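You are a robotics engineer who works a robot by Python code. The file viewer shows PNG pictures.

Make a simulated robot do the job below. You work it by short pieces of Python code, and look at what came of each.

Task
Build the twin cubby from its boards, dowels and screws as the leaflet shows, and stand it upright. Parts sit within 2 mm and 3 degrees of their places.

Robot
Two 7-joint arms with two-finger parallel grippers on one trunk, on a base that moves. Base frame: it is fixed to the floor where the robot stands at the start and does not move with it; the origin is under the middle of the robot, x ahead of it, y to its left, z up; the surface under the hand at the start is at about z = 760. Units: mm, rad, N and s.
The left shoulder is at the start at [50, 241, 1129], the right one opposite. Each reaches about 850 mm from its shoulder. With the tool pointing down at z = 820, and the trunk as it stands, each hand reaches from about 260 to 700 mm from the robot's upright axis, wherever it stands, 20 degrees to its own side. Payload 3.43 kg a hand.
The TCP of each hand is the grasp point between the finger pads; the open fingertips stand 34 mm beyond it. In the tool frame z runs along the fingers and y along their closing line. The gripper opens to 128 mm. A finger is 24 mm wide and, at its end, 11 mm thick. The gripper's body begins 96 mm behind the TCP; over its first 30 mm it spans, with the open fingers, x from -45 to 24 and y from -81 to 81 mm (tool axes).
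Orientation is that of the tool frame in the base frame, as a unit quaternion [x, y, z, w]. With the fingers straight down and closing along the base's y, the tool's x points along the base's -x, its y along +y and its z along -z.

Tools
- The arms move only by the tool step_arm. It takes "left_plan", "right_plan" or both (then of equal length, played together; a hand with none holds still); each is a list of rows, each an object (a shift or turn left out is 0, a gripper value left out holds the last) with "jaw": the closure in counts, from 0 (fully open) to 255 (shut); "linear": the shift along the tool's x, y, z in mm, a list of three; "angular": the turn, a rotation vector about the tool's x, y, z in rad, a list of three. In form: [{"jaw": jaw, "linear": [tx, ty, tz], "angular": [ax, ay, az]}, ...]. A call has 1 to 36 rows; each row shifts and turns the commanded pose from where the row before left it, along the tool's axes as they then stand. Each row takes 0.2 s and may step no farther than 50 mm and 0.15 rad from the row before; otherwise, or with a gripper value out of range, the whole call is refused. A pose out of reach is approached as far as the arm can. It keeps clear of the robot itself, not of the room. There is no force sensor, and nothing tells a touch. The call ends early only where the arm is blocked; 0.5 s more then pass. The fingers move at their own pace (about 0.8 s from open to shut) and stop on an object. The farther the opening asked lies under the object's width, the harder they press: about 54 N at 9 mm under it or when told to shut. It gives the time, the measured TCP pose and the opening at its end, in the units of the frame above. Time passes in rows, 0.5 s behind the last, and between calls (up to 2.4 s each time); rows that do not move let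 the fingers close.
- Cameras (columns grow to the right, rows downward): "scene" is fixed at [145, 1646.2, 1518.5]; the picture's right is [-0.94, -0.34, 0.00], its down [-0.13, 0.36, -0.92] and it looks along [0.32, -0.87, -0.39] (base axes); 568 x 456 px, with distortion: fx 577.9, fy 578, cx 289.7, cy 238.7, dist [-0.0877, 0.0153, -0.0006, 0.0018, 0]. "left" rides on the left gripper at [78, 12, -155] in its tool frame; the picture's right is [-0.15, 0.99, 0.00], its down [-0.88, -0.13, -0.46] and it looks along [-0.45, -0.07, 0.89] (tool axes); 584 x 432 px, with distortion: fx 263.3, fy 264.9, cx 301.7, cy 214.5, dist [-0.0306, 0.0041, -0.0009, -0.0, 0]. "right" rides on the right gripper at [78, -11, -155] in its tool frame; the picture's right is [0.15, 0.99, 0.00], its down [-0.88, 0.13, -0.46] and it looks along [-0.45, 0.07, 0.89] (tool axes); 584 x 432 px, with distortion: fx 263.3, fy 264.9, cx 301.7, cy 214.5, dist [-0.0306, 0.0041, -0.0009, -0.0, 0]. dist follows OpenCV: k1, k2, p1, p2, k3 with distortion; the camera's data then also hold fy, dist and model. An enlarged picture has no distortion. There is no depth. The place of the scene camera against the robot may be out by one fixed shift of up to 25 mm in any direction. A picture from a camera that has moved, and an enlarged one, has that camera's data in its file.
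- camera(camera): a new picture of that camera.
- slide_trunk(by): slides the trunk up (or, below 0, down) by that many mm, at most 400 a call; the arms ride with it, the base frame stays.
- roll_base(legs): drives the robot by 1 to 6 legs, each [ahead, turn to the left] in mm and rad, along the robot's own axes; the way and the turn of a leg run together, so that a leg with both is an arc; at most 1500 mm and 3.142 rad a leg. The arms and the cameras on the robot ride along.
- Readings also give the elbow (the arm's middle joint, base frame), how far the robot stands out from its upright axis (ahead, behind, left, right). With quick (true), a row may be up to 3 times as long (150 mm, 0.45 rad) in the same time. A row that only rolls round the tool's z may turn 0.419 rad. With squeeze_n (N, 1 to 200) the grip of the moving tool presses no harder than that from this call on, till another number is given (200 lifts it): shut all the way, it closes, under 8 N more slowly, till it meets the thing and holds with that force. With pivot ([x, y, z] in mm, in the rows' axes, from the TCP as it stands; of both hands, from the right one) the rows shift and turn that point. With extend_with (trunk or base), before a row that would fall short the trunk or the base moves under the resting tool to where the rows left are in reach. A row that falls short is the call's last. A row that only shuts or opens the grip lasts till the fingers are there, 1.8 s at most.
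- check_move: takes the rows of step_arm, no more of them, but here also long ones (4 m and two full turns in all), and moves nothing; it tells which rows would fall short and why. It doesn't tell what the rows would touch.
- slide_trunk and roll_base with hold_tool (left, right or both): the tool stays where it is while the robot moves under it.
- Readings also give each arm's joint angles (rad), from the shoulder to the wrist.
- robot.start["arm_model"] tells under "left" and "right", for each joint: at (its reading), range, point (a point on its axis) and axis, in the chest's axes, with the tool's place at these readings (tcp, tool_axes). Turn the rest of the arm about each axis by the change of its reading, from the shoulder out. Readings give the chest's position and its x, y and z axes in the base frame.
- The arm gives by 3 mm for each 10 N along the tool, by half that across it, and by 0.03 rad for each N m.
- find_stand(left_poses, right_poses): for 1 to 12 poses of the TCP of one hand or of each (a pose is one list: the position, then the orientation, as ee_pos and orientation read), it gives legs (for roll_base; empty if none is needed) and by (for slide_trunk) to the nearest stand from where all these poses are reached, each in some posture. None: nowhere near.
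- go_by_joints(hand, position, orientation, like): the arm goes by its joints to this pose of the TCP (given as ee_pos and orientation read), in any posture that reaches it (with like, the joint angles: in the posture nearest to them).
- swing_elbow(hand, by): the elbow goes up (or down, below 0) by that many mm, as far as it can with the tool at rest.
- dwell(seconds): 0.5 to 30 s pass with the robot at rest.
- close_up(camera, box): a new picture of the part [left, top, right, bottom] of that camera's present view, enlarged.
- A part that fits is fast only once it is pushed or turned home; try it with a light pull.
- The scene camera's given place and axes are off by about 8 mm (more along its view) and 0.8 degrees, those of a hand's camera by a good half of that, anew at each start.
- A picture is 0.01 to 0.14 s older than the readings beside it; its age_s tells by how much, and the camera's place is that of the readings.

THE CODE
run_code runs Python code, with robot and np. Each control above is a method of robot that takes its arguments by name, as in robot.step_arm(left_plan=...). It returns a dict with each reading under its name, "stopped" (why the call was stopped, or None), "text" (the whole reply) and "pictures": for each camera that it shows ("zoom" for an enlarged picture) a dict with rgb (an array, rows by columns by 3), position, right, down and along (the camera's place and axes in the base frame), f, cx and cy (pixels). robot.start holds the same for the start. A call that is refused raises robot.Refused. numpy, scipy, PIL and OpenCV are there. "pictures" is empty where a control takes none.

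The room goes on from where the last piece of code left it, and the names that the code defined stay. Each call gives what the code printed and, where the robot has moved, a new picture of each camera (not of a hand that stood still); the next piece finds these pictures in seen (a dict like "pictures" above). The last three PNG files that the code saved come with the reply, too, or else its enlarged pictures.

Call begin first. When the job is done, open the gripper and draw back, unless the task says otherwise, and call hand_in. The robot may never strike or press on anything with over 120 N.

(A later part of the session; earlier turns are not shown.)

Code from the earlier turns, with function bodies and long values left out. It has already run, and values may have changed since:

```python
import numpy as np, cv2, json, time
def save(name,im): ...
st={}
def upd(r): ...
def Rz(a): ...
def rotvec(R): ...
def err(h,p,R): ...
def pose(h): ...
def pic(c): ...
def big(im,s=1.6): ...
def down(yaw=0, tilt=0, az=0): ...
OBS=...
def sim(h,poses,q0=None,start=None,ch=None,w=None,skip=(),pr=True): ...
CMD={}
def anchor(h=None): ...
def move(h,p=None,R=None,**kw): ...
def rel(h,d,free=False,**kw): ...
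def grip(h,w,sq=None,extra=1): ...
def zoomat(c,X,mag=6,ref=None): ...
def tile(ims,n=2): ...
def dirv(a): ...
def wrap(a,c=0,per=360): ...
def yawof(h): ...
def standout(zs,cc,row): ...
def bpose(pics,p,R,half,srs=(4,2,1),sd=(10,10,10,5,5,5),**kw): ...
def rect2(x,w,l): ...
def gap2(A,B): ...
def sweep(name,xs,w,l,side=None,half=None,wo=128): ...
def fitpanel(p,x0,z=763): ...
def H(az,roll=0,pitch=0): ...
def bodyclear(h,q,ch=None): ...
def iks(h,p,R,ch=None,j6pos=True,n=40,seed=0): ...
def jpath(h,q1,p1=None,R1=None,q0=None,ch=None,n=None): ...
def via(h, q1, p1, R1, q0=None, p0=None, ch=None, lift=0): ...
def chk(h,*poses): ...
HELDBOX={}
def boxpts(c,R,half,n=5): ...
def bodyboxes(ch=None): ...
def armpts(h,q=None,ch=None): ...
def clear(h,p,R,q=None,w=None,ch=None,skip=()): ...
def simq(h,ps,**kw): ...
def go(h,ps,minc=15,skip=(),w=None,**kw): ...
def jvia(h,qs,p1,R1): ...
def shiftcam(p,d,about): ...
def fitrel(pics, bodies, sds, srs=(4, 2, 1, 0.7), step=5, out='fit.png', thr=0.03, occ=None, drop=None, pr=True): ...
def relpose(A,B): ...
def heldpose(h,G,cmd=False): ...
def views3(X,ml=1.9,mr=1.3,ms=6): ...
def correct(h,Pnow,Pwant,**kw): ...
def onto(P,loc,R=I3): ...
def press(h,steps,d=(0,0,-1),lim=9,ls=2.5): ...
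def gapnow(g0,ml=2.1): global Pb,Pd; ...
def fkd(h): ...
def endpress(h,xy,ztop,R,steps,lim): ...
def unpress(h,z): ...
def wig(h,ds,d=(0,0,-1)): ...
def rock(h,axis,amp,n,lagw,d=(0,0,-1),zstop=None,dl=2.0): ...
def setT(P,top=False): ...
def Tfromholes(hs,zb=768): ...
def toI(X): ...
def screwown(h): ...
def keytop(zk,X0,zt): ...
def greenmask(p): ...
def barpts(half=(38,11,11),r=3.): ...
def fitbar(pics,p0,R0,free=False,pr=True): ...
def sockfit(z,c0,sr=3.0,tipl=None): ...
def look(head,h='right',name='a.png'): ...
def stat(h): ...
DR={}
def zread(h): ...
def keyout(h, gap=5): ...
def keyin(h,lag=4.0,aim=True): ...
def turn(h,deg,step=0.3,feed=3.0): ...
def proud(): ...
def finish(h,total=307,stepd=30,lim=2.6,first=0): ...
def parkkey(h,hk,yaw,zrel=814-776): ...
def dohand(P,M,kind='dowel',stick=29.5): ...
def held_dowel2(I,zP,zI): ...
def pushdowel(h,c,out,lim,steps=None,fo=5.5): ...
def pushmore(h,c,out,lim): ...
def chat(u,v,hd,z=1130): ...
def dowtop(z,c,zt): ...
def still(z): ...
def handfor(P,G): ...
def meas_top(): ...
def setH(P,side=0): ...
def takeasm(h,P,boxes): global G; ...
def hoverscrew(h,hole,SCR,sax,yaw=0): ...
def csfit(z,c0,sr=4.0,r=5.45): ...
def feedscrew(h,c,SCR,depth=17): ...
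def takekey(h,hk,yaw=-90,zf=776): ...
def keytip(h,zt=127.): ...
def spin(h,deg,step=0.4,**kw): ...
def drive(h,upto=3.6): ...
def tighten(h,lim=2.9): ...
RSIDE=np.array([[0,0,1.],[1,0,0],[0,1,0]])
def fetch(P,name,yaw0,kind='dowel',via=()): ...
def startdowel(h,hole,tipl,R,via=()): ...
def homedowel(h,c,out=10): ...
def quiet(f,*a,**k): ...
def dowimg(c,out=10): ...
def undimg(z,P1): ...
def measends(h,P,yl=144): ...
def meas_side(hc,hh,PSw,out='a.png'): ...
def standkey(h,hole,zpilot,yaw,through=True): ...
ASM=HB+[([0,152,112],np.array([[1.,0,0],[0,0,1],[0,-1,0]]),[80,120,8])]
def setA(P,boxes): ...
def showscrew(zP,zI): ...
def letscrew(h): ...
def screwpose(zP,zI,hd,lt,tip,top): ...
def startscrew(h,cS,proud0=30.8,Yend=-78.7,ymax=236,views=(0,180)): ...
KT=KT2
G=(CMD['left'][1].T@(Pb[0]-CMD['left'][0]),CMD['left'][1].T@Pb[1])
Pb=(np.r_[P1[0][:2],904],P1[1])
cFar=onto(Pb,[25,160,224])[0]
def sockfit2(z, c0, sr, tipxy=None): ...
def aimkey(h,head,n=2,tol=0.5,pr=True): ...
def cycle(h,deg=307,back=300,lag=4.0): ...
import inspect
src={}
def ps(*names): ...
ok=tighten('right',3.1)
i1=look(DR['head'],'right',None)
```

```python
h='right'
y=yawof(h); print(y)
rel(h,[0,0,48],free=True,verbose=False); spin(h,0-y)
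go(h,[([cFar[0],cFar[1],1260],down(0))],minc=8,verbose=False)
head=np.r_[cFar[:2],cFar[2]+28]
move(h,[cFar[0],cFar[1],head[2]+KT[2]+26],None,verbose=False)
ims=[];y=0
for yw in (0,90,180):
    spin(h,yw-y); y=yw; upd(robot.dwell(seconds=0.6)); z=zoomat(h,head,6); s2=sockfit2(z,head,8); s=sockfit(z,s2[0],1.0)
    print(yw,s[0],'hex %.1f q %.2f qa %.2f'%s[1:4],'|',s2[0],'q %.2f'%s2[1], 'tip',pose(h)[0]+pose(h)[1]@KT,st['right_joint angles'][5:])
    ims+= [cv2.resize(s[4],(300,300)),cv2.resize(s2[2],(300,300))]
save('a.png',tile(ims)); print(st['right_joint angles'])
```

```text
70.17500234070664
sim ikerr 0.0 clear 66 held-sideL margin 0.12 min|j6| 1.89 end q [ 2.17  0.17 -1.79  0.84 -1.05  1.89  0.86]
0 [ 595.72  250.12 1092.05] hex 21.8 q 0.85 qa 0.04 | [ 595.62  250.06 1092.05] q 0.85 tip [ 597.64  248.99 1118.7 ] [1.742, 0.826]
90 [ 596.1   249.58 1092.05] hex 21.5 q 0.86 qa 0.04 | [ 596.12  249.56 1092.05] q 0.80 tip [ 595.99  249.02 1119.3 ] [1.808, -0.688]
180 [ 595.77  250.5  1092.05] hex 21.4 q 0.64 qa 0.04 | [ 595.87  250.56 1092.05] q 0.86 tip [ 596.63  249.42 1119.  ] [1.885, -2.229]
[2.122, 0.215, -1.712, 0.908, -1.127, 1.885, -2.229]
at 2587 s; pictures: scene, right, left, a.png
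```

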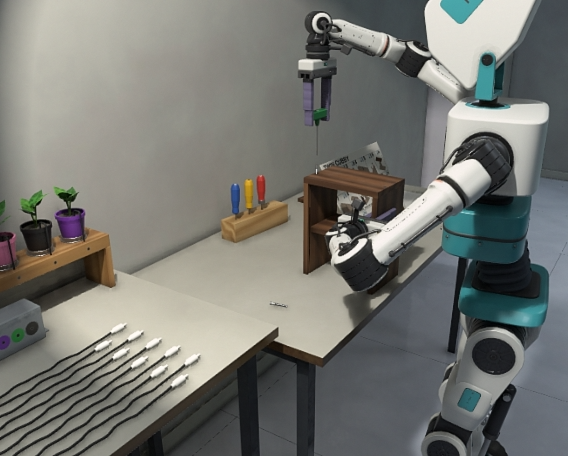

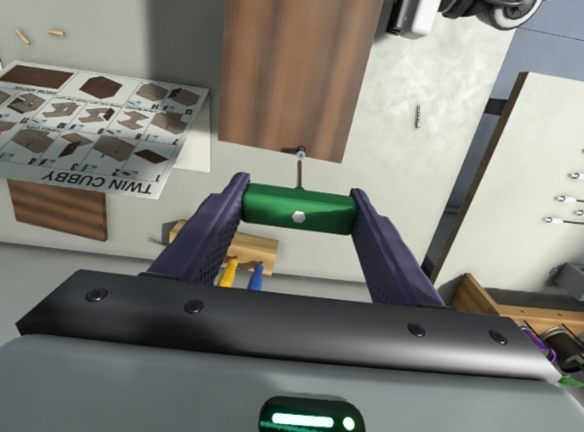

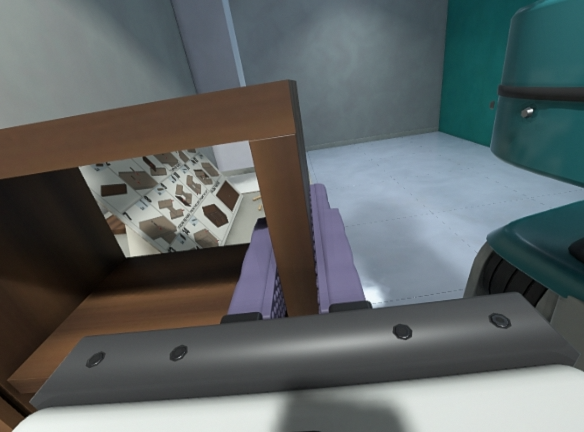

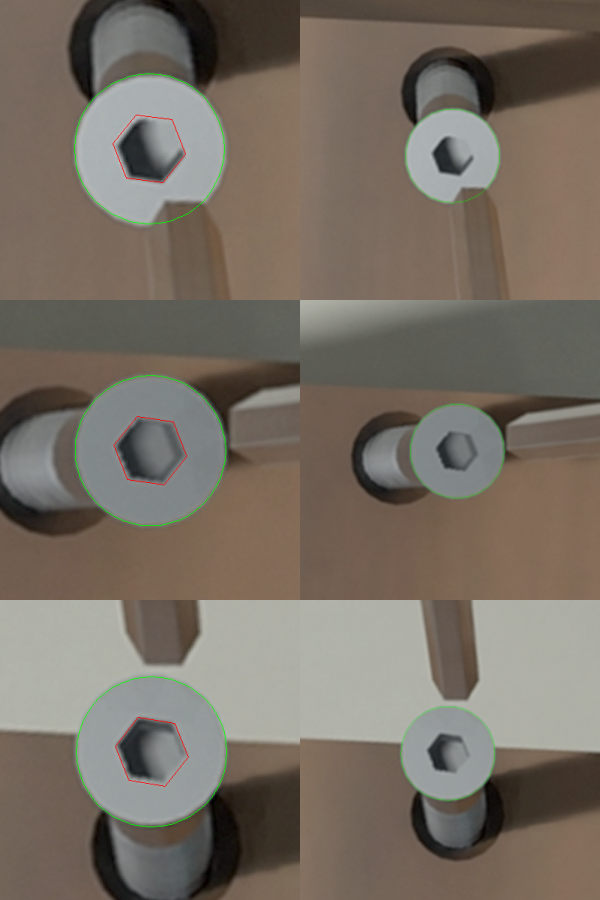

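```python
code='''
def startscrew(h,cS,proud0=30.8,Yend=-78.7,ymax=236,views=(0,180),sr=4.5,pull=True):
    head=np.r_[cS[:2],cS[2]+proud0]
    move(h,[cS[0],cS[1],head[2]+KT[2]+26],None,verbose=False); S=[]; y=wrap(yawof(h),(Yend+ymax)/2)
    for yw in views:
        spin(h,yw-y); y=yw; upd(robot.dwell(seconds=0.6)); z=zoomat(h,head,6); s2=sockfit2(z,head,sr); s=sockfit(z,s2[0],0.5); S.append((s2[0],s[1],s2[1],s[3],s[4]))
    X=np.mean([s[0] for s in S],0); a=np.degrees(np.angle(sum(s[3]*np.exp(6j*np.radians(s[1])) for s in S)))/6
    print('head',[s[0] for s in S],'hex',[round(float(s[1]),1) for s in S],'q',[round(float(s[2]),2) for s in S])
    save('a.png',tile([cv2.resize(s[4],(420,420)) for s in S]))
    if min(s[2] for s in S)<0.5 or max(np.linalg.norm(s[0]-X) for s in S)>1.5: raise RuntimeError('views disagree')
    head=X; Y0=ymax-((ymax-(a-90))%60)
    spin(h,Y0-y); move(h,[head[0],head[1],head[2]+KT[2]+6],None,ls=10,free=False,verbose=False)
    DR.update(zin=head[2]+KT[2]-2.7,head=head,face=cS[2]); dz=keyin(h,3.5); print('Y0 %.0f seat %+.1f'%(Y0,dz),'off',DR['off'])
    if dz<-2.6: raise RuntimeError('key went too deep: %.1f'%dz)
    i1=look(head,h,None)
    if pull: d=np.r_[cS[:2]-head[:2],0]; d*=min(0.8,1.8/max(np.linalg.norm(d),1e-3)); wig(h,[d]); DR['head']=head+d
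    e,a=turn(h,Y0-Yend); DR['zin']=zread(h); print('z %.1f proud %.1f twist %.2f'%(DR['zin'],proud(),a[2]))
    save('a.png',tile([tile([cv2.resize(s[4],(420,420)) for s in S]),i1,look(DR['head'],h,None)],1))
'''
open('/workdir/lib33.py','w').write(code); exec(code)
cFar=np.array([595.8,250.1,1064.])
startscrew('right',cFar,28,Yend=-97,ymax=211,views=(180,90),pull=False)
print(DR['q'], pose('left')[0], st['right_joint angles'])
```

```text
head [array([ 595.85,  250.5 , 1092.  ]), array([ 596.35,  250.35, 1092.  ])] hex [21.6, 21.5] q [0.87, 0.8]
Y0 172 seat +0.9 off [0.35 0.3  0.  ]
z 1215.7 proud 27.4 twist -0.52
0.7654195427894592 [372.05 254.17 981.7 ] [2.32, 0.173, -2.227, 1.031, -0.707, 1.604, 2.487]
at 2607 s; pictures: scene, right, a.png
```

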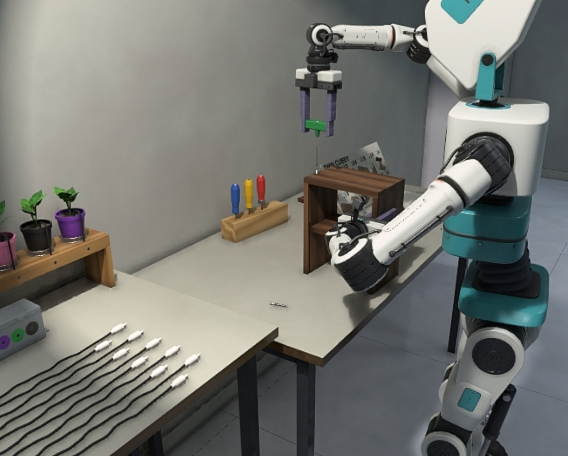

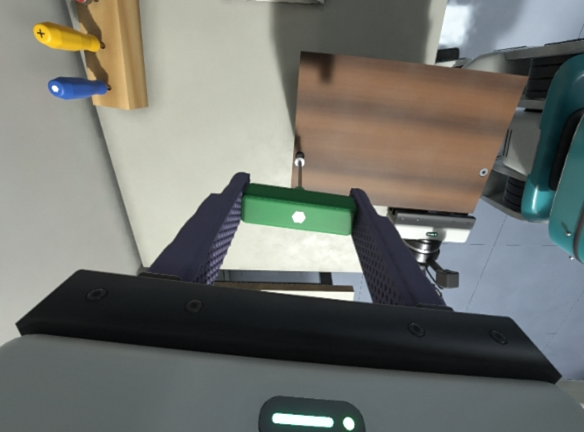

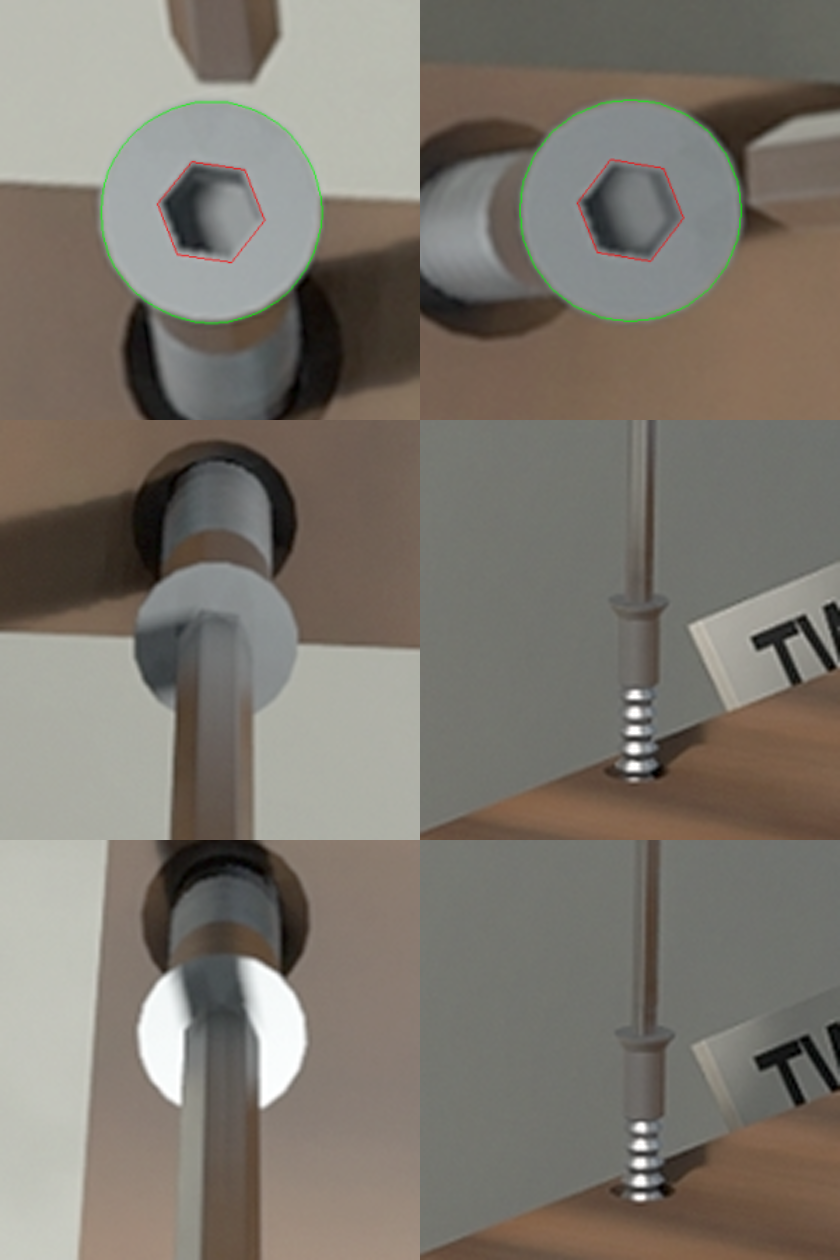

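```python
DR['zin']-=0.5
cycle('right'); cycle('right')
save('a.png',tile([cv2.resize(DR['im'],(420,420)),look(DR['head'],'right',None)],1)); print(pose('left')[0])
```

```text
off [-0.3  -0.15] q 0.68 seat +0.3 z 1211.6 (exp 1212.7) side [-0.21  0.36] twist -0.20 j7 2.51 proud 24.0
off [-0.15  0.  ] q 0.71 seat +0.1 z 1209.8 (exp 1209.8) side [0.73 1.11] twist -0.68 j7 2.51 proud 21.5
[371.29 254.7  982.8 ]
at 2634 s; pictures: scene, right, a.png
```

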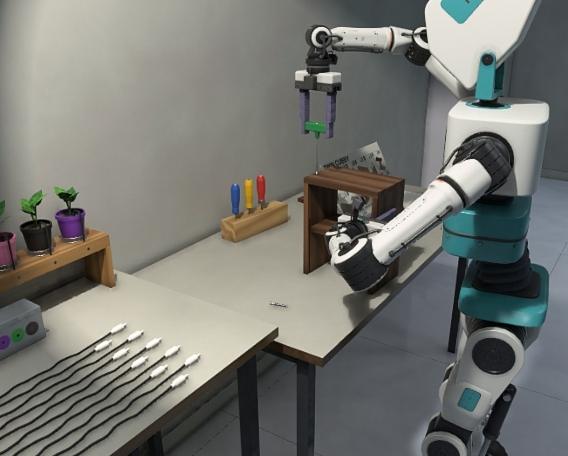

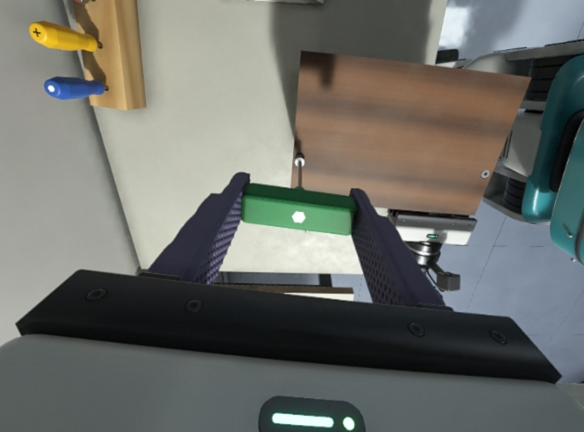

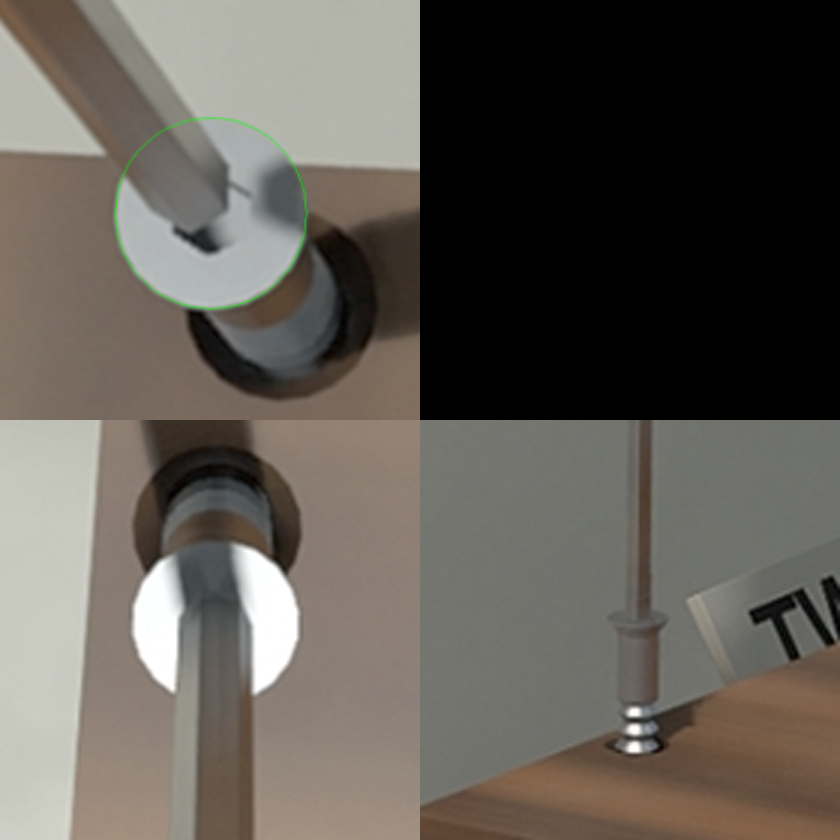

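```python
drive('right')
save('a.png',tile([cv2.resize(DR['im'],(420,420)),look(DR['head'],'right',None)],1)); print(pose('left')[0])
```

```text
off [-0.25  0.4 ] q 0.74 seat -0.2 z 1209.1 (exp 1207.3) side [0.11 0.79] twist -0.78 j7 2.51 proud 19.7
off [-0.4  0.2] q 0.73 seat -0.6 z 1204.6 (exp 1205.5) side [0.25 1.04] twist -0.94 j7 2.51 proud 16.8
off [-0.3  -0.35] q 0.68 seat -0.0 z 1202.3 (exp 1202.6) side [-1.82  0.73] twist -0.84 j7 2.53 proud 14.2
off [ 0.5 -0.1] q 0.66 seat -0.6 z 1199.0 (exp 1200.0) side [-0.58  0.76] twist -1.10 j7 2.53 proud 11.3
off [ 0.15 -0.25] q 0.67 seat +1.0 z 1197.4 (exp 1197.1) side [0.56 1.56] twist -0.94 j7 2.54 proud 8.9
off [-0.3 -0.1] q 0.73 seat +0.7 z 1195.2 (exp 1194.7) side [ 0.91 -0.21] twist -1.35 j7 2.54 proud 6.6
off [0.1  0.15] q 0.79 seat +0.3 z 1192.1 (exp 1192.4) side [-0.7   1.65] twist -1.35 j7 2.54 proud 4.0
off [-0.25  0.15] q 0.77 seat +0.8 z 1189.9 (exp 1189.8) side [-0.45  1.15] twist -1.60 j7 2.55 proud 1.5
[371.39 255.14 982.8 ]
at 2751 s; pictures: scene, right, a.png
```

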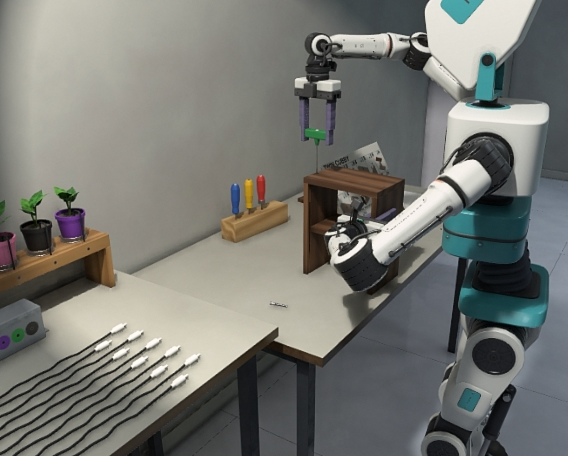

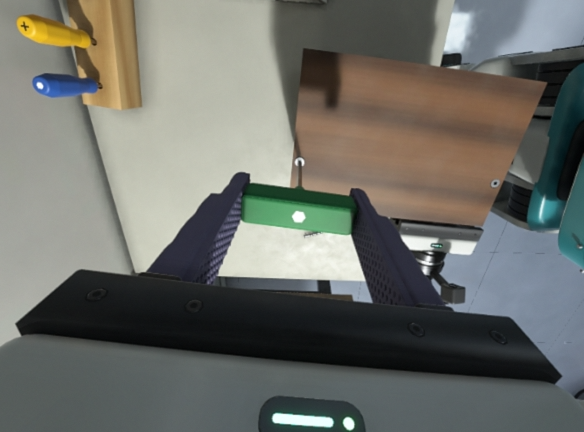

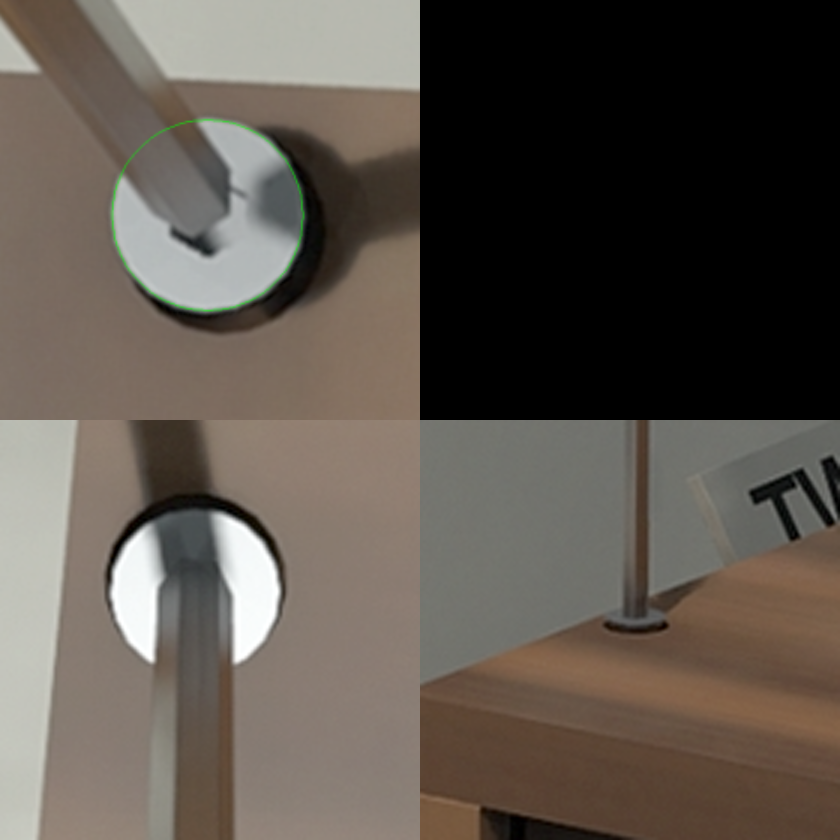

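```python
ok=tighten('right',2.8); print(ok, pose('left')[0], err('left',*CMD['left']))
i1=look(DR['head'],'right',None)
spin('right',7); keyout('right',gap=22)
save('a.png',tile([i1,look(np.r_[DR['head'][:2],1064],'right',None)],1))
```

```text
seat -0.7 159:1.4 174:1.5 189:1.6 204:1.8 219:3.5 z 1188.0 proud -0.3
True [372.38 256.52 981.  ] (array([-0.88, -2.59,  1.18]), array([ 0.58, -0.06,  0.11]))
at 2775 s; pictures: scene, right, a.png
```

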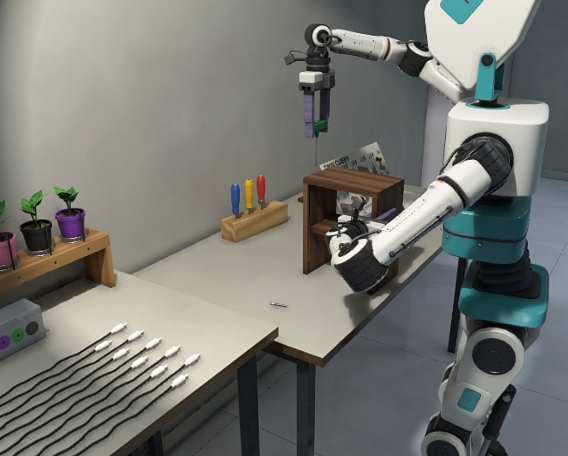

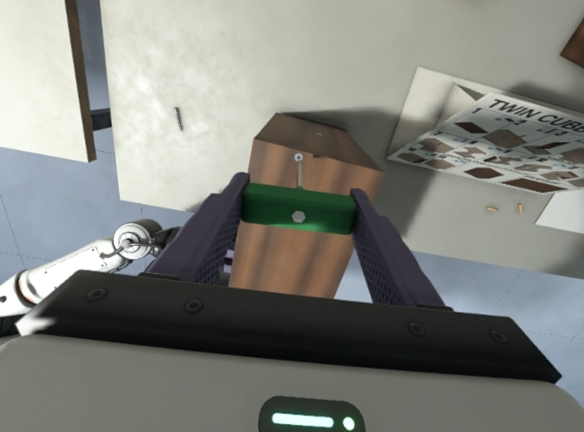

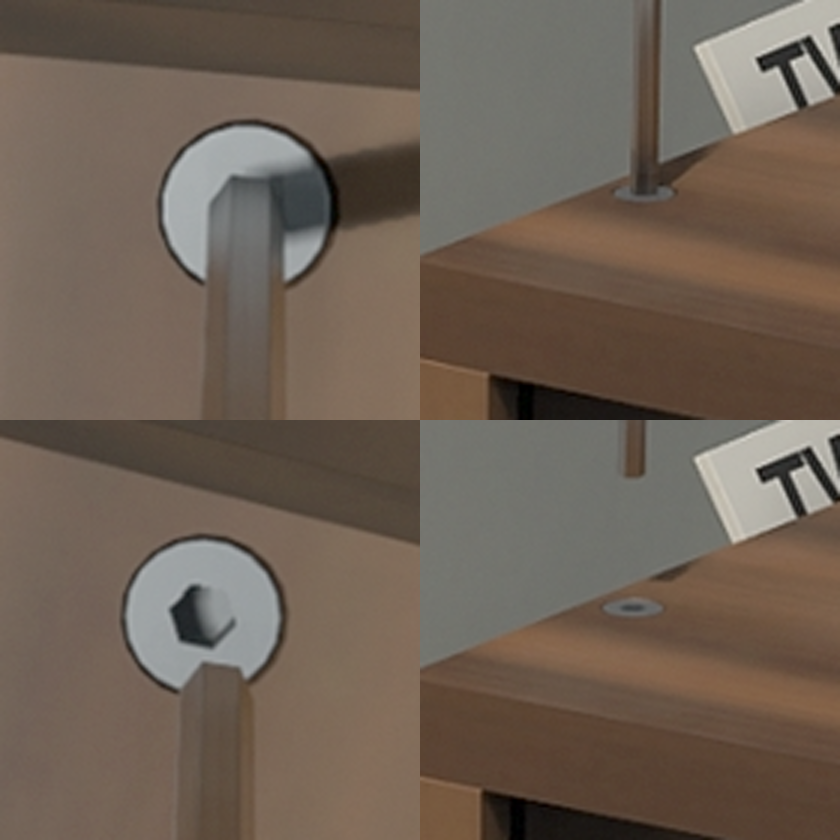

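```python
h='right'; y=yawof(h); print(y)
rel(h,[0,0,48],free=True,verbose=False); spin(h,0-y)
go(h,[([480,150,1290],down(0))],minc=8,verbose=False)
print(Pb, ASM, OBS.keys(), HELDBOX)
grip('left',50,200,2); anchor('left'); print(CMD['left'])
ps('fitrel') if 'fitrel' in src else None
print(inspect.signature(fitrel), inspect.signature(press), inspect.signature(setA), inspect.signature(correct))
```

```text
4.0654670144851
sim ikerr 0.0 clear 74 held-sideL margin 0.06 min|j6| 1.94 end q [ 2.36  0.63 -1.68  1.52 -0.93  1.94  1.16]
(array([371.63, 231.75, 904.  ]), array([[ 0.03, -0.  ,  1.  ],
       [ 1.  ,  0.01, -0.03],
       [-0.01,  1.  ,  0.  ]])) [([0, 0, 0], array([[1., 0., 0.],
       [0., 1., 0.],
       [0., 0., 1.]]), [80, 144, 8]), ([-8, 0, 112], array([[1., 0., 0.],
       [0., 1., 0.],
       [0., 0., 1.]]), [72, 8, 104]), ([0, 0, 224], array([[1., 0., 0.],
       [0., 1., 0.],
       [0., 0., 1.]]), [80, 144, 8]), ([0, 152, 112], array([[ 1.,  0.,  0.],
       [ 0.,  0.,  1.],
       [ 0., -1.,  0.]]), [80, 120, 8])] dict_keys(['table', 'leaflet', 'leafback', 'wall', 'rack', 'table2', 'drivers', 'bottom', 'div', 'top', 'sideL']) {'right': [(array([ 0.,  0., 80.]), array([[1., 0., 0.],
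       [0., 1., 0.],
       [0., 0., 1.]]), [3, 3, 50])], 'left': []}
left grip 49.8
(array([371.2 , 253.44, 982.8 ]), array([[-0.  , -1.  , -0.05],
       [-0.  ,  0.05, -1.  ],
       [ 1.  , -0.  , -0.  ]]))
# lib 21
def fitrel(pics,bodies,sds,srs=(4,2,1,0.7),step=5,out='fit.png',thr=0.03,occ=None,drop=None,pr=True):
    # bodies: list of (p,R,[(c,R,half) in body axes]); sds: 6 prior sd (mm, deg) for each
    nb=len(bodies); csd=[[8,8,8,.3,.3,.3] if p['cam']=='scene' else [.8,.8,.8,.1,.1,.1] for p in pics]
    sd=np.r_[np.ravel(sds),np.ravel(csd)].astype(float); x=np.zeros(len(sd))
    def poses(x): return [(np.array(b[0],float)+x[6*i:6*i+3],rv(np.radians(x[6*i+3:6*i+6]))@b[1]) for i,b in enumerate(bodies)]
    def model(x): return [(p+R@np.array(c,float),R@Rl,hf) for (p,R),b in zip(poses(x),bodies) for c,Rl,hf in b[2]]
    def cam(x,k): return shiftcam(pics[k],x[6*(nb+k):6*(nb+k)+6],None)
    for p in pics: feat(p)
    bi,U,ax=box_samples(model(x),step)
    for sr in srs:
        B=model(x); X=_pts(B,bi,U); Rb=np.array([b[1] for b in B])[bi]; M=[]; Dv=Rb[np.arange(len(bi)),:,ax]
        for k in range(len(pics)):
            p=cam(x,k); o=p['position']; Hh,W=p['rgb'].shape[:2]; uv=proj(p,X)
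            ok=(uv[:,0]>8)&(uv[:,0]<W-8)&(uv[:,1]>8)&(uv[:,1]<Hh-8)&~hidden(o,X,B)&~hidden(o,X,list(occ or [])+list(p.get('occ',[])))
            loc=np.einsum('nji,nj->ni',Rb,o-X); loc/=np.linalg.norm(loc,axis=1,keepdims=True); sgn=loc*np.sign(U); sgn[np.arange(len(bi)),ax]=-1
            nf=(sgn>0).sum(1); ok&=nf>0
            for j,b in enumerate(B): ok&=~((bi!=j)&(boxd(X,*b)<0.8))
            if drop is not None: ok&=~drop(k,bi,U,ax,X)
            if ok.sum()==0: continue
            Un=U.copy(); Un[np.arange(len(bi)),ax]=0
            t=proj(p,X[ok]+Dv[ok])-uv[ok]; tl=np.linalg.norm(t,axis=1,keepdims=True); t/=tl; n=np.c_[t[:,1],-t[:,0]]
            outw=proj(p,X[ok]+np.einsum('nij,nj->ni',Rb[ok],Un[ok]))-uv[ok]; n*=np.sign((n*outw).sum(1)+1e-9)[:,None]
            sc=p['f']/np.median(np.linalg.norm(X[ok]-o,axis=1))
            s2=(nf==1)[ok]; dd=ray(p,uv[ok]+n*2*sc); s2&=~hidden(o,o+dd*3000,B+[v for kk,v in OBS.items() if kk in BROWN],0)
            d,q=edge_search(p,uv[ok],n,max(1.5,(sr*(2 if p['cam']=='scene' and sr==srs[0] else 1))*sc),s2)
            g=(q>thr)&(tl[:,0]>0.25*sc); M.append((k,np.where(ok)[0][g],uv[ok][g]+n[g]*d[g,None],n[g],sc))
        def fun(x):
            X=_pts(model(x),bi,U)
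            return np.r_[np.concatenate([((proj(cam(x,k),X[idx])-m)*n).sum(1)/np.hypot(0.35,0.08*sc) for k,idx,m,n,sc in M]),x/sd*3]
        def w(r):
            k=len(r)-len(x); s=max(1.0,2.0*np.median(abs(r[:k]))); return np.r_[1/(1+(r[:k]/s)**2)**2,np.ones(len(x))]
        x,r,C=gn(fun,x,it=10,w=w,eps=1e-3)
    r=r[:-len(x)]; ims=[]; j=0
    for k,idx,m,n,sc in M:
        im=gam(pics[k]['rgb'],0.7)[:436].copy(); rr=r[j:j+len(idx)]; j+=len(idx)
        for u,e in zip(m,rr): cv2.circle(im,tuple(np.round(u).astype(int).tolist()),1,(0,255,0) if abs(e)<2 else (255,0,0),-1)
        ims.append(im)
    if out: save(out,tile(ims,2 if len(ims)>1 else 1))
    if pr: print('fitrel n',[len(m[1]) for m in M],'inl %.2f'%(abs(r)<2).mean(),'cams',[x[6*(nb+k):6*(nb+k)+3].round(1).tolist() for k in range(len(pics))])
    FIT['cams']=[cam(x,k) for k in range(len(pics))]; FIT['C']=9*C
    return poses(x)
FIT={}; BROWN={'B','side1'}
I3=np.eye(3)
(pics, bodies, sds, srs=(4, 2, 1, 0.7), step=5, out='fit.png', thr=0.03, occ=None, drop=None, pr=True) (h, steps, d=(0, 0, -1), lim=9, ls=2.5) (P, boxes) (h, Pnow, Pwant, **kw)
at 2779 s; pictures: scene, right, left
```

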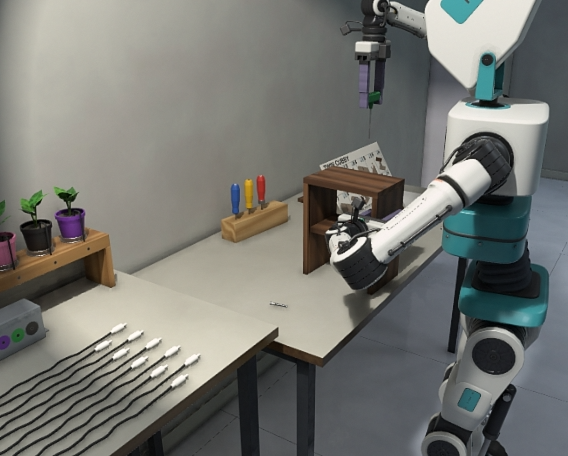

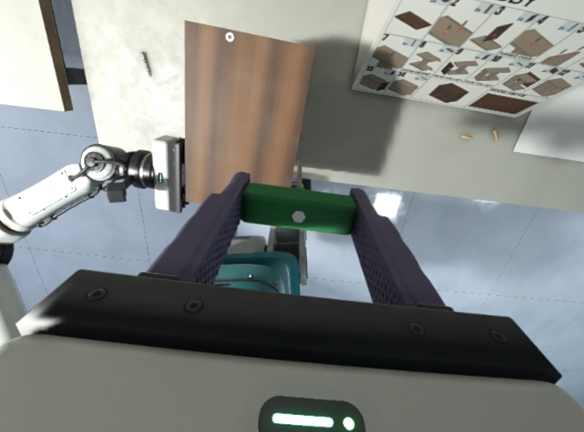

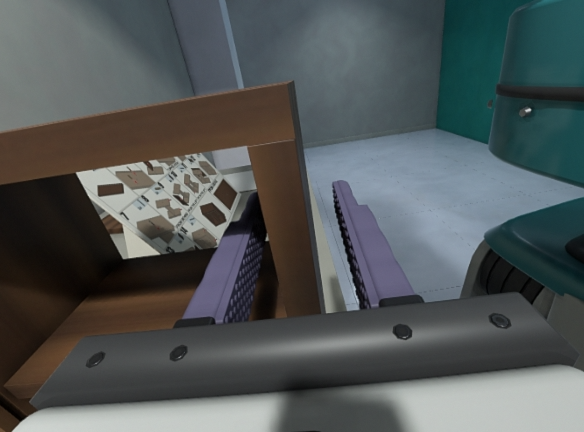

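```python
h='left'
p,R=CMD[h]; move(h,p-R[:,2]*125,None,ls=20,verbose=False)
upd(robot.dwell(seconds=0.5))
a=zoomat('right',[483,230,1040],1.6); b=zoomat('scene',[483,230,920],2.5); c=pic('left')
Pb0=(np.array([371.7,233.5,904]),Rz(-2.3)@RSIDE)
Pb=fitrel([a,b],[(*Pb0,ASM)],[[4,4,0.3,0.03,0.03,2]],srs=(4,2,1),out='b.png')[0]; print(Pb[0],np.degrees(rotvec(Pb[1]@np.array(RSIDE).T)))
setA(Pb,ASM)
z=zoomat('right',[600,-170,830],3.2); save('a.png',big(z['rgb'],2))
print(st['left_joint angles'])
```

```text
fitrel n [116, 355] inl 0.96 cams [[-0.0, -0.1, -0.1], [5.7, 4.8, -5.4]]
[371.03 235.86 904.03] [ 0.01 -0.   -2.47]
[0.82, 0.934, -1.368, 1.73, -0.295, 1.005, -1.962]
at 2782 s; pictures: scene, left, b.png, a.png
```

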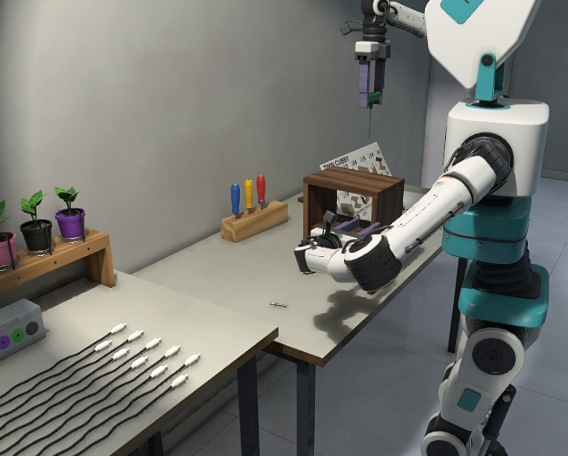

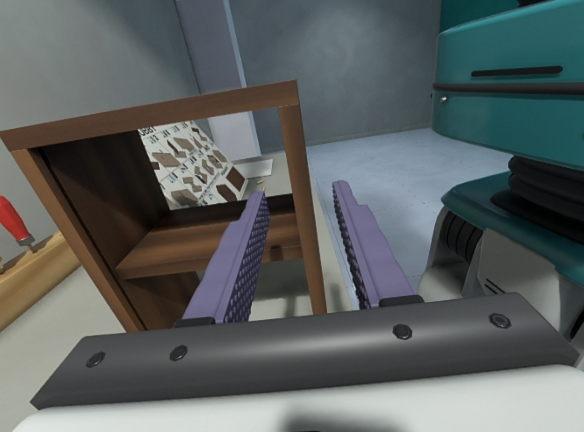

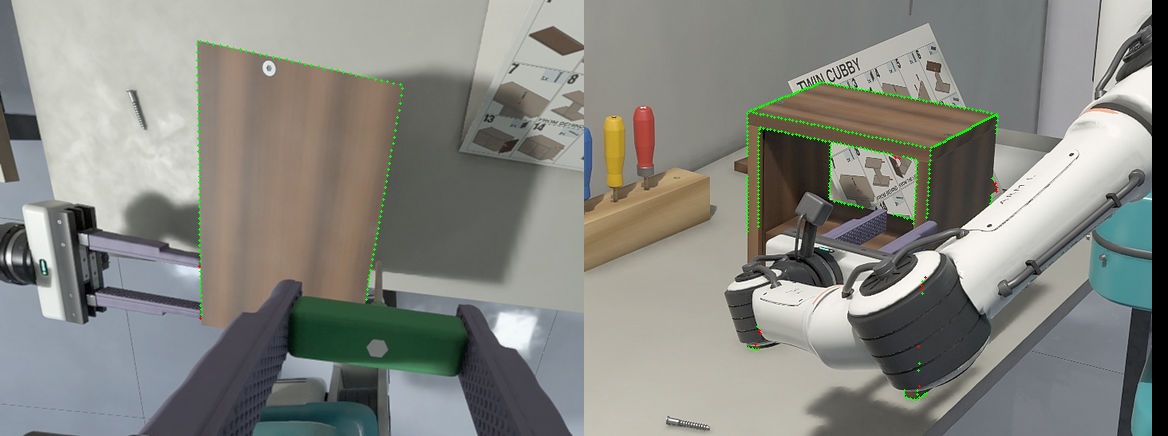

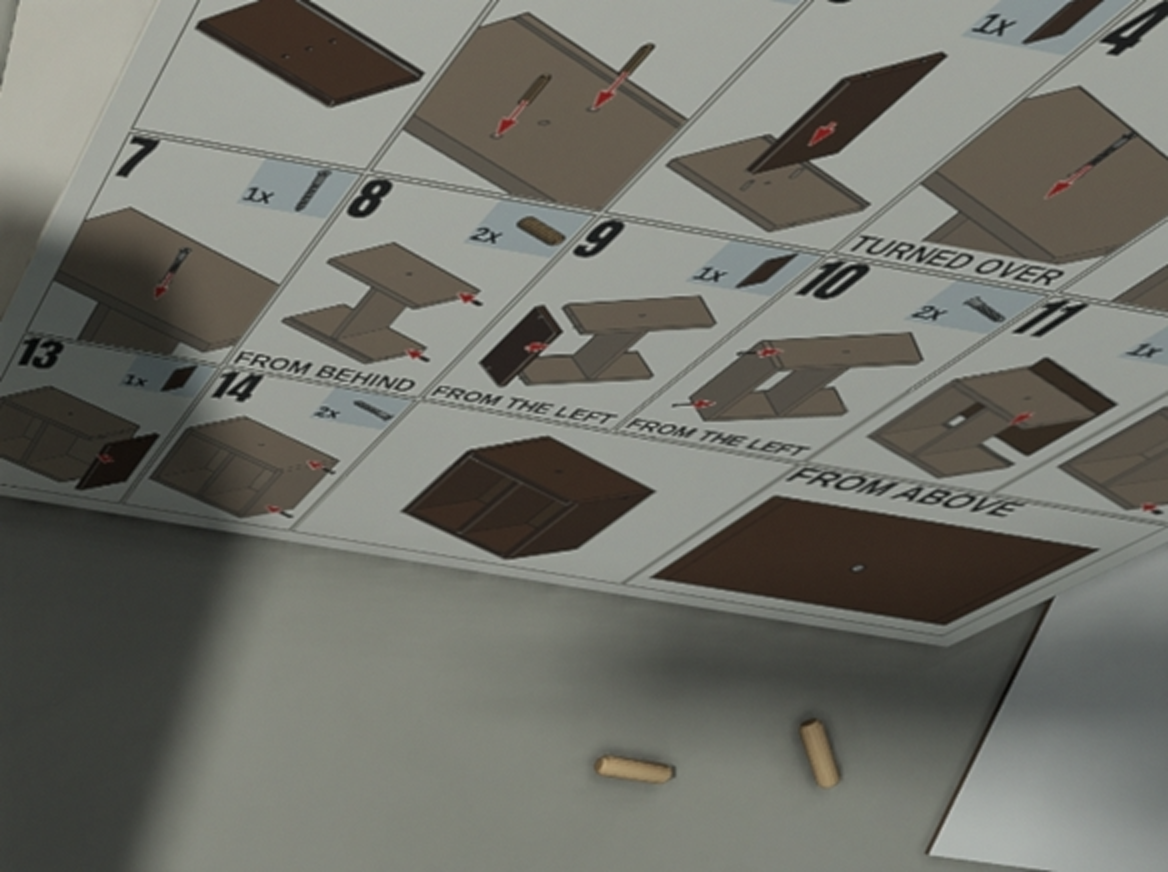

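```python
h='left'; az=-92.47
gp=onto(Pb,[5,0,112])[0]; print(gp)
pre=gp-dirv(az)*135
r=sim(h,[(pre+[0,0,50],H(az,-45)),(pre,H(az,-90)),(gp,H(az,-90))],w=50,skip=('div',))
q=r[-1][2]
sim(h,[(gp+[0,0,95],H(az,-90)),(gp+[0,0,95],H(az,-180)),(gp+[0,0,95],H(az,-270)),(gp+[0,0,16],H(az,-270))],q0=q,start=(gp,H(az,-90)),w=16,skip=('div','top','bottom','sideL'));
```

```text
[483.14 236.03 904.03]
0 [489. 371. 954.] ikerr 0.0 clear 28 bottom q [ 0.9   0.6  -1.32  1.19 -0.33  1.22 -1.14] elb [ 236.  705. 1060.]
1 [489. 371. 904.] ikerr 0.0 clear 63 table q [ 0.86  0.51 -1.35  1.   -0.33  1.3  -0.47] elb [ 242.  680. 1042.]
2 [483. 236. 904.] ikerr 0.0 clear 60 top q [ 0.8   0.3  -1.32  1.08 -0.44  1.03 -0.4 ] elb [ 258.  622. 1015.]
0 [483. 236. 999.] ikerr 0.0 clear 95 table q [ 0.91  0.42 -1.29  1.39 -0.48  0.88 -0.16] elb [ 263.  660. 1047.]
1 [483. 236. 999.] ikerr 0.0 clear 128 table q [ 1.02  0.44 -1.46  1.39 -0.28  0.84  1.28] elb [ 277.  667. 1071.]
2 [483. 236. 999.] ikerr 0.0 clear 128 table q [ 1.25  0.43 -1.82  1.39  0.18  0.83  2.56] elb [ 304.  668. 1125.]
3 [483. 236. 920.] ikerr 0.0 clear 79 table q [ 1.1   0.33 -1.83  1.15  0.16  0.96  2.46] elb [ 300.  637. 1080.]
at 2782 s; pictures: none, as the robot has not moved
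```

```python
h='left'
go(h,[(pre+[0,0,50],H(az,-45)),(pre,H(az,-90))],w=50,verbose=False)
go(h,[(gp,H(az,-90))],w=50,skip=('div',),ls=20)
i1=pic('left')['rgb']
grip(h,0,200,2); print(err(h,*CMD[h]))
save('a.png',tile([i1,pic('left')['rgb']]))
```

```text
sim ikerr 0.0 clear 28 bottom margin 0.71 min|j6| 1.22 end q [ 0.86  0.51 -1.35  1.   -0.33  1.3  -0.47]
sim ikerr 0.0 clear 60 top margin 0.71 min|j6| 1.00 end q [ 0.91  0.31 -1.53  1.08 -0.21  1.   -0.52]
left at [485.3  237.01 904.1 ] err [-2.15 -0.98 -0.07] [-0.35  0.21 -0.27] w 49.8 t 2786.7
left grip 15.5
(array([ 0.69, -0.99,  0.86]), array([ 0.15, -0.01, -0.15]))
at 2788 s; pictures: scene, left, a.png
```

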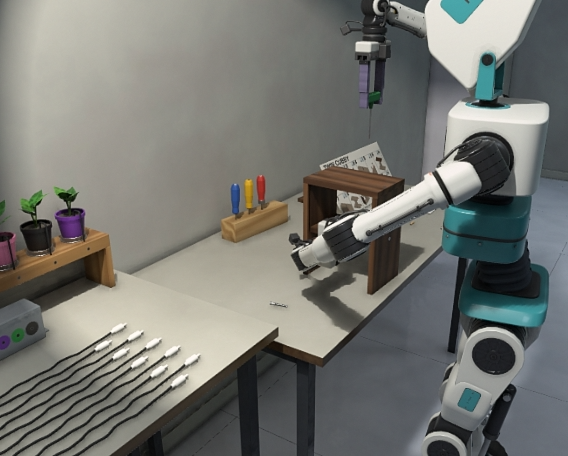

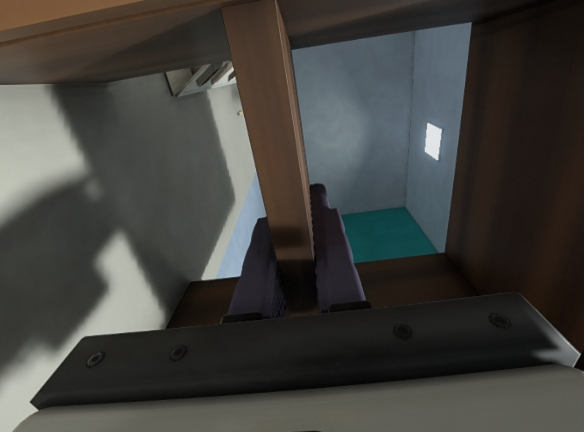

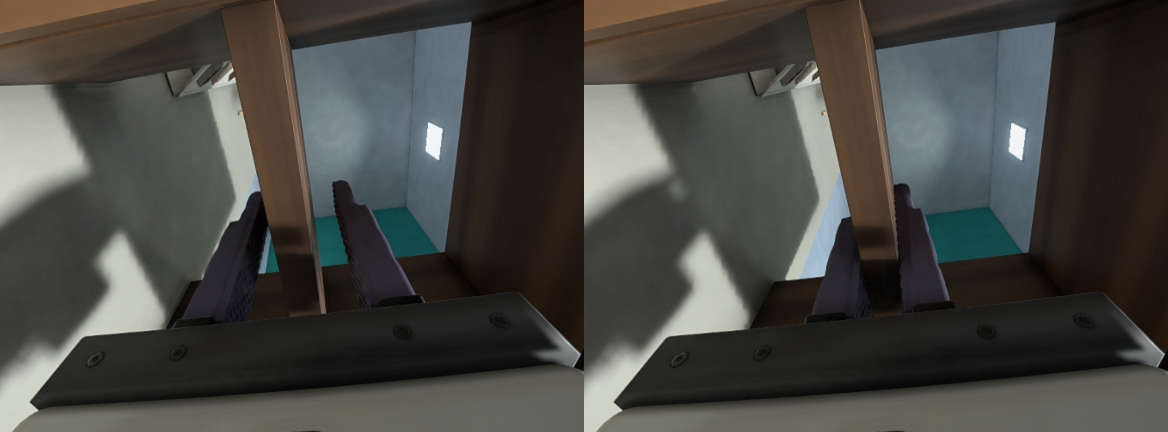

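```python
go('right',[([500,-10,1290],down(0))],verbose=False)
h='left'; takeasm(h,Pb,ASM)
rel(h,[0,0,15],ls=5); 
up=gp+[15,0,100]
move(h,up,None,ls=20,free=False)
sim(h,[(up,H(az,-135)),(up,H(az,-180)),(up,H(az,-225)),(up,H(az,-270))],w=16)
print(bodyboxes() if False else '')
print({k:v for k,v in st.items() if 'stand' in k or 'out' in k})
```

```text
sim ikerr 0.0 clear 101 held-sideL margin 0.03 min|j6| 1.98 end q [ 2.65  0.91 -2.1   1.5  -0.98  1.98  0.72]
left at [484.4 237.3 918.4] err [-0.28 -0.82  0.66] [-0.16 -0.13 -0.23] w 15.5 t 2791.2
left at [ 497.18  236.53 1003.1 ] err [ 0.96 -0.5   0.93] [0.06 0.06 0.1 ] w 15.5 t 2792.6
0 [ 498.  236. 1004.] ikerr 0.0 clear 57 held-table q [ 1.15  0.42 -1.63  1.33 -0.05  0.85  0.37] elb [ 298.  663. 1102.]
1 [ 498.  236. 1004.] ikerr 0.0 clear 62 held-table q [ 1.14  0.42 -1.62  1.33 -0.07  0.85  1.17] elb [ 297.  663. 1100.]
2 [ 498.  236. 1004.] ikerr 0.0 clear 47 held-table q [ 1.17  0.41 -1.67  1.33 -0.    0.85  1.91] elb [ 301.  663. 1108.]
3 [ 498.  236. 1004.] ikerr 0.0 clear 45 held-table q [ 1.28  0.39 -1.85  1.33  0.22  0.86  2.55] elb [ 313.  660. 1134.]

{'stands out': [575.0, 280.0, 411.0, 551.0], "right joints allow a turn about the tool's z of": [2.443, -3.665], 'right hand out of reach, approached as far as the arm can': 'row 14 (row 14: joint 6, 7 at its end (1 is at the shoulder); short by 1.0 mm and 0.122 rad)', "left joints allow a turn about the tool's z of": [3.142, -4.014]}
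at 2793 s; pictures: scene, right, left
```

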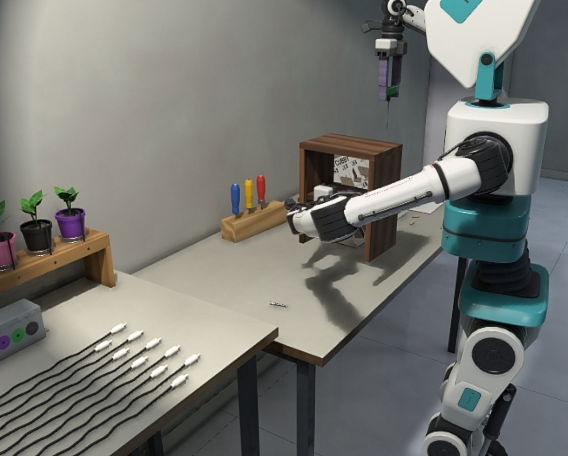

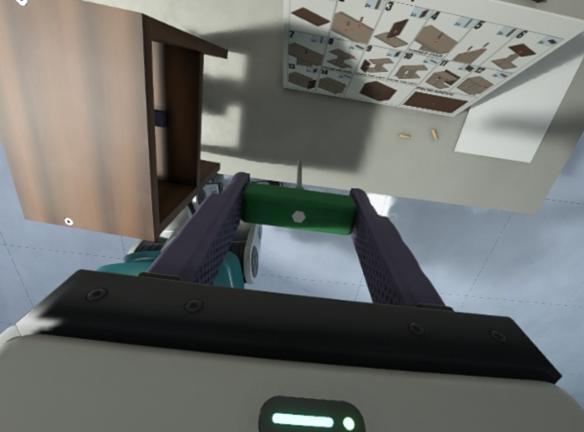

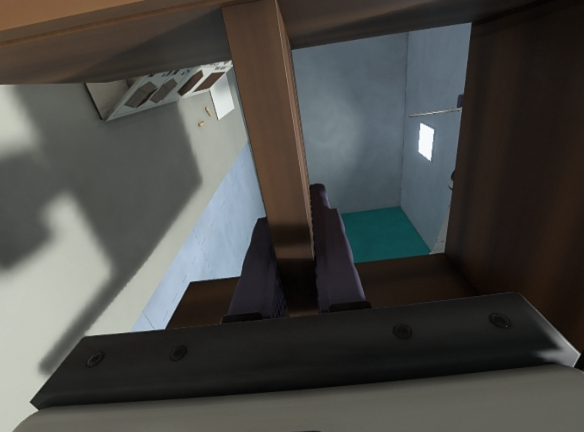

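```python
h='left'
go(h,[(up,H(az,-135)),(up,H(az,-180))],w=16,as_=0.06,free=False); i1=pic('left')['rgb']; print(st['left_gripper_width'])
go(h,[(up,H(az,-225)),(up,H(az,-270))],w=16,as_=0.06,free=False); print(st['left_joint angles'])
upd(robot.dwell(seconds=0.6))
Pi=heldpose(h,G); a=pic('right'); b=zoomat('scene',onto(Pi,[0,0,112])[0],2.5)
Pn=fitrel([a,b],[(*Pi,ASM)],[[4,4,3,2,2,2]],srs=(6,3,1.5),out='b.png')[0]; print(Pn, relpose(Pi,Pn))
```

```text
sim ikerr 0.0 clear 57 held-table margin 0.82 min|j6| 0.85 end q [ 1.14  0.42 -1.62  1.33 -0.07  0.85  1.17]
left at [ 499.2  235.5 1004.1] err [-1.05  0.53 -0.07] [-0.07  0.17 -0.15] w 15.5 t 2798.6
15.5
sim ikerr 0.0 clear 45 held-table margin 0.51 min|j6| 0.87 end q [ 1.33  0.38 -1.93  1.32  0.32  0.88  2.5 ]
left at [ 498.86  236.44 1004.4 ] err [-0.71 -0.41 -0.37] [-0.05  0.48 -0.19] w 15.5 t 2805.1
[1.494, 0.281, -2.234, 1.319, 0.686, 0.977, 2.271]
fitrel n [519, 458] inl 0.85 cams [[-0.0, -0.1, 0.1], [4.8, 3.7, -2.1]]
(array([ 610.69,  227.69, 1002.91]), array([[ 0.03, -0.  , -1.  ],
       [ 1.  ,  0.  ,  0.03],
       [ 0.  , -1.  ,  0.  ]])) (array([2.63, 1.21, 1.25]), array([ 0.12, -0.42, -0.04]))
at 2806 s; pictures: scene, left, b.png
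```

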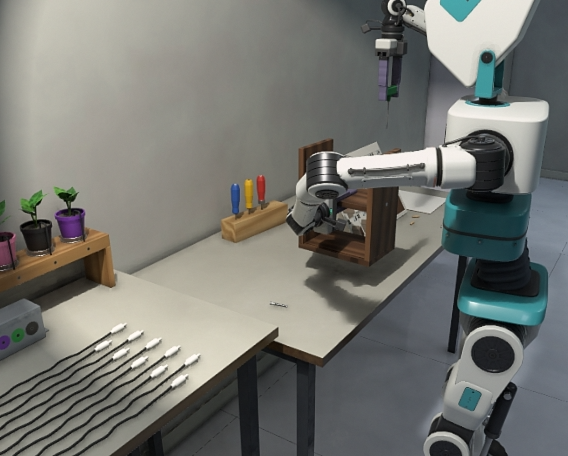

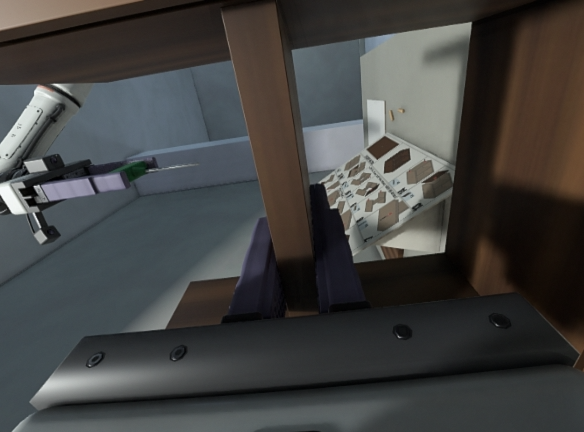

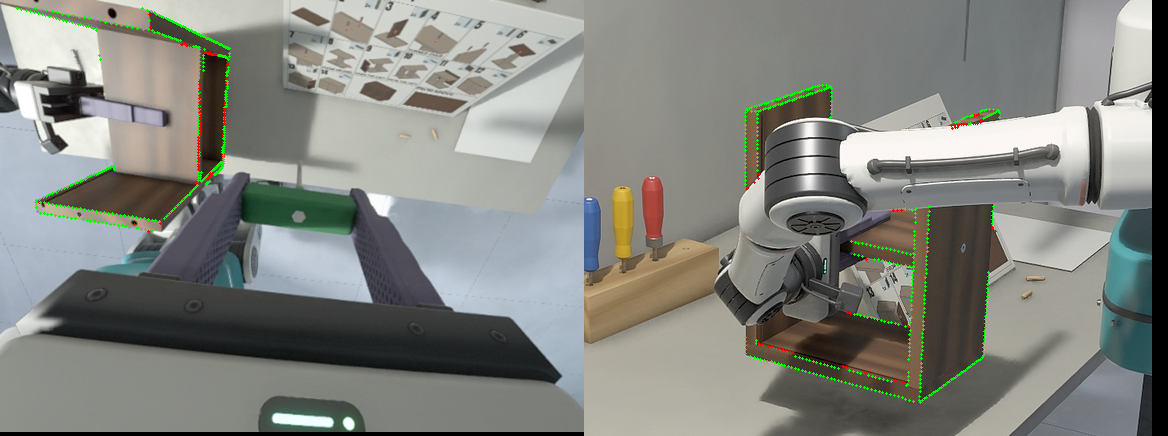

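```python
h='left'
tg=np.array([486,236,0.]); 
go(h,[(tg+[0,0,940],H(az,-270))],w=16,ls=20,free=False,minc=10)
for k in range(8):
    z=CMD[h][0][2]; dz=4 if z>926 else 2
    move(h,CMD[h][0]-[0,0,dz],None,ls=4,free=False,verbose=False); e,a=err(h,*CMD[h]); print('cmd %.1f at %.1f'%(CMD[h][0][2],zread(h)),a)
    if CMD[h][0][2]<918.5: break
save('a.png',zoomat('scene',[483,230,800],3.5)['rgb'])
```

```text
sim ikerr 0.0 clear 20 held-table margin 0.44 min|j6| 0.99 end q [ 1.28  0.28 -2.12  1.19  0.51  0.99  2.28]
left at [486.38 238.42 939.1 ] err [-0.38 -2.42  0.9 ] [-0.09  0.07 -0.1 ] w 15.5 t 2807.6
cmd 936.0 at 938.0 [-0.09  0.07 -0.1 ]
cmd 932.0 at 931.1 [-0.09  0.07 -0.1 ]
cmd 928.0 at 927.1 [-0.09  0.07 -0.1 ]
cmd 924.0 at 924.3 [-0.09  0.07 -0.1 ]
cmd 922.0 at 921.7 [-0.09  0.07 -0.1 ]
cmd 920.0 at 921.4 [ 0.   -0.   -0.19]
cmd 918.0 at 921.2 [ 0.   -0.   -0.03]
at 2813 s; pictures: scene, left, a.png
```

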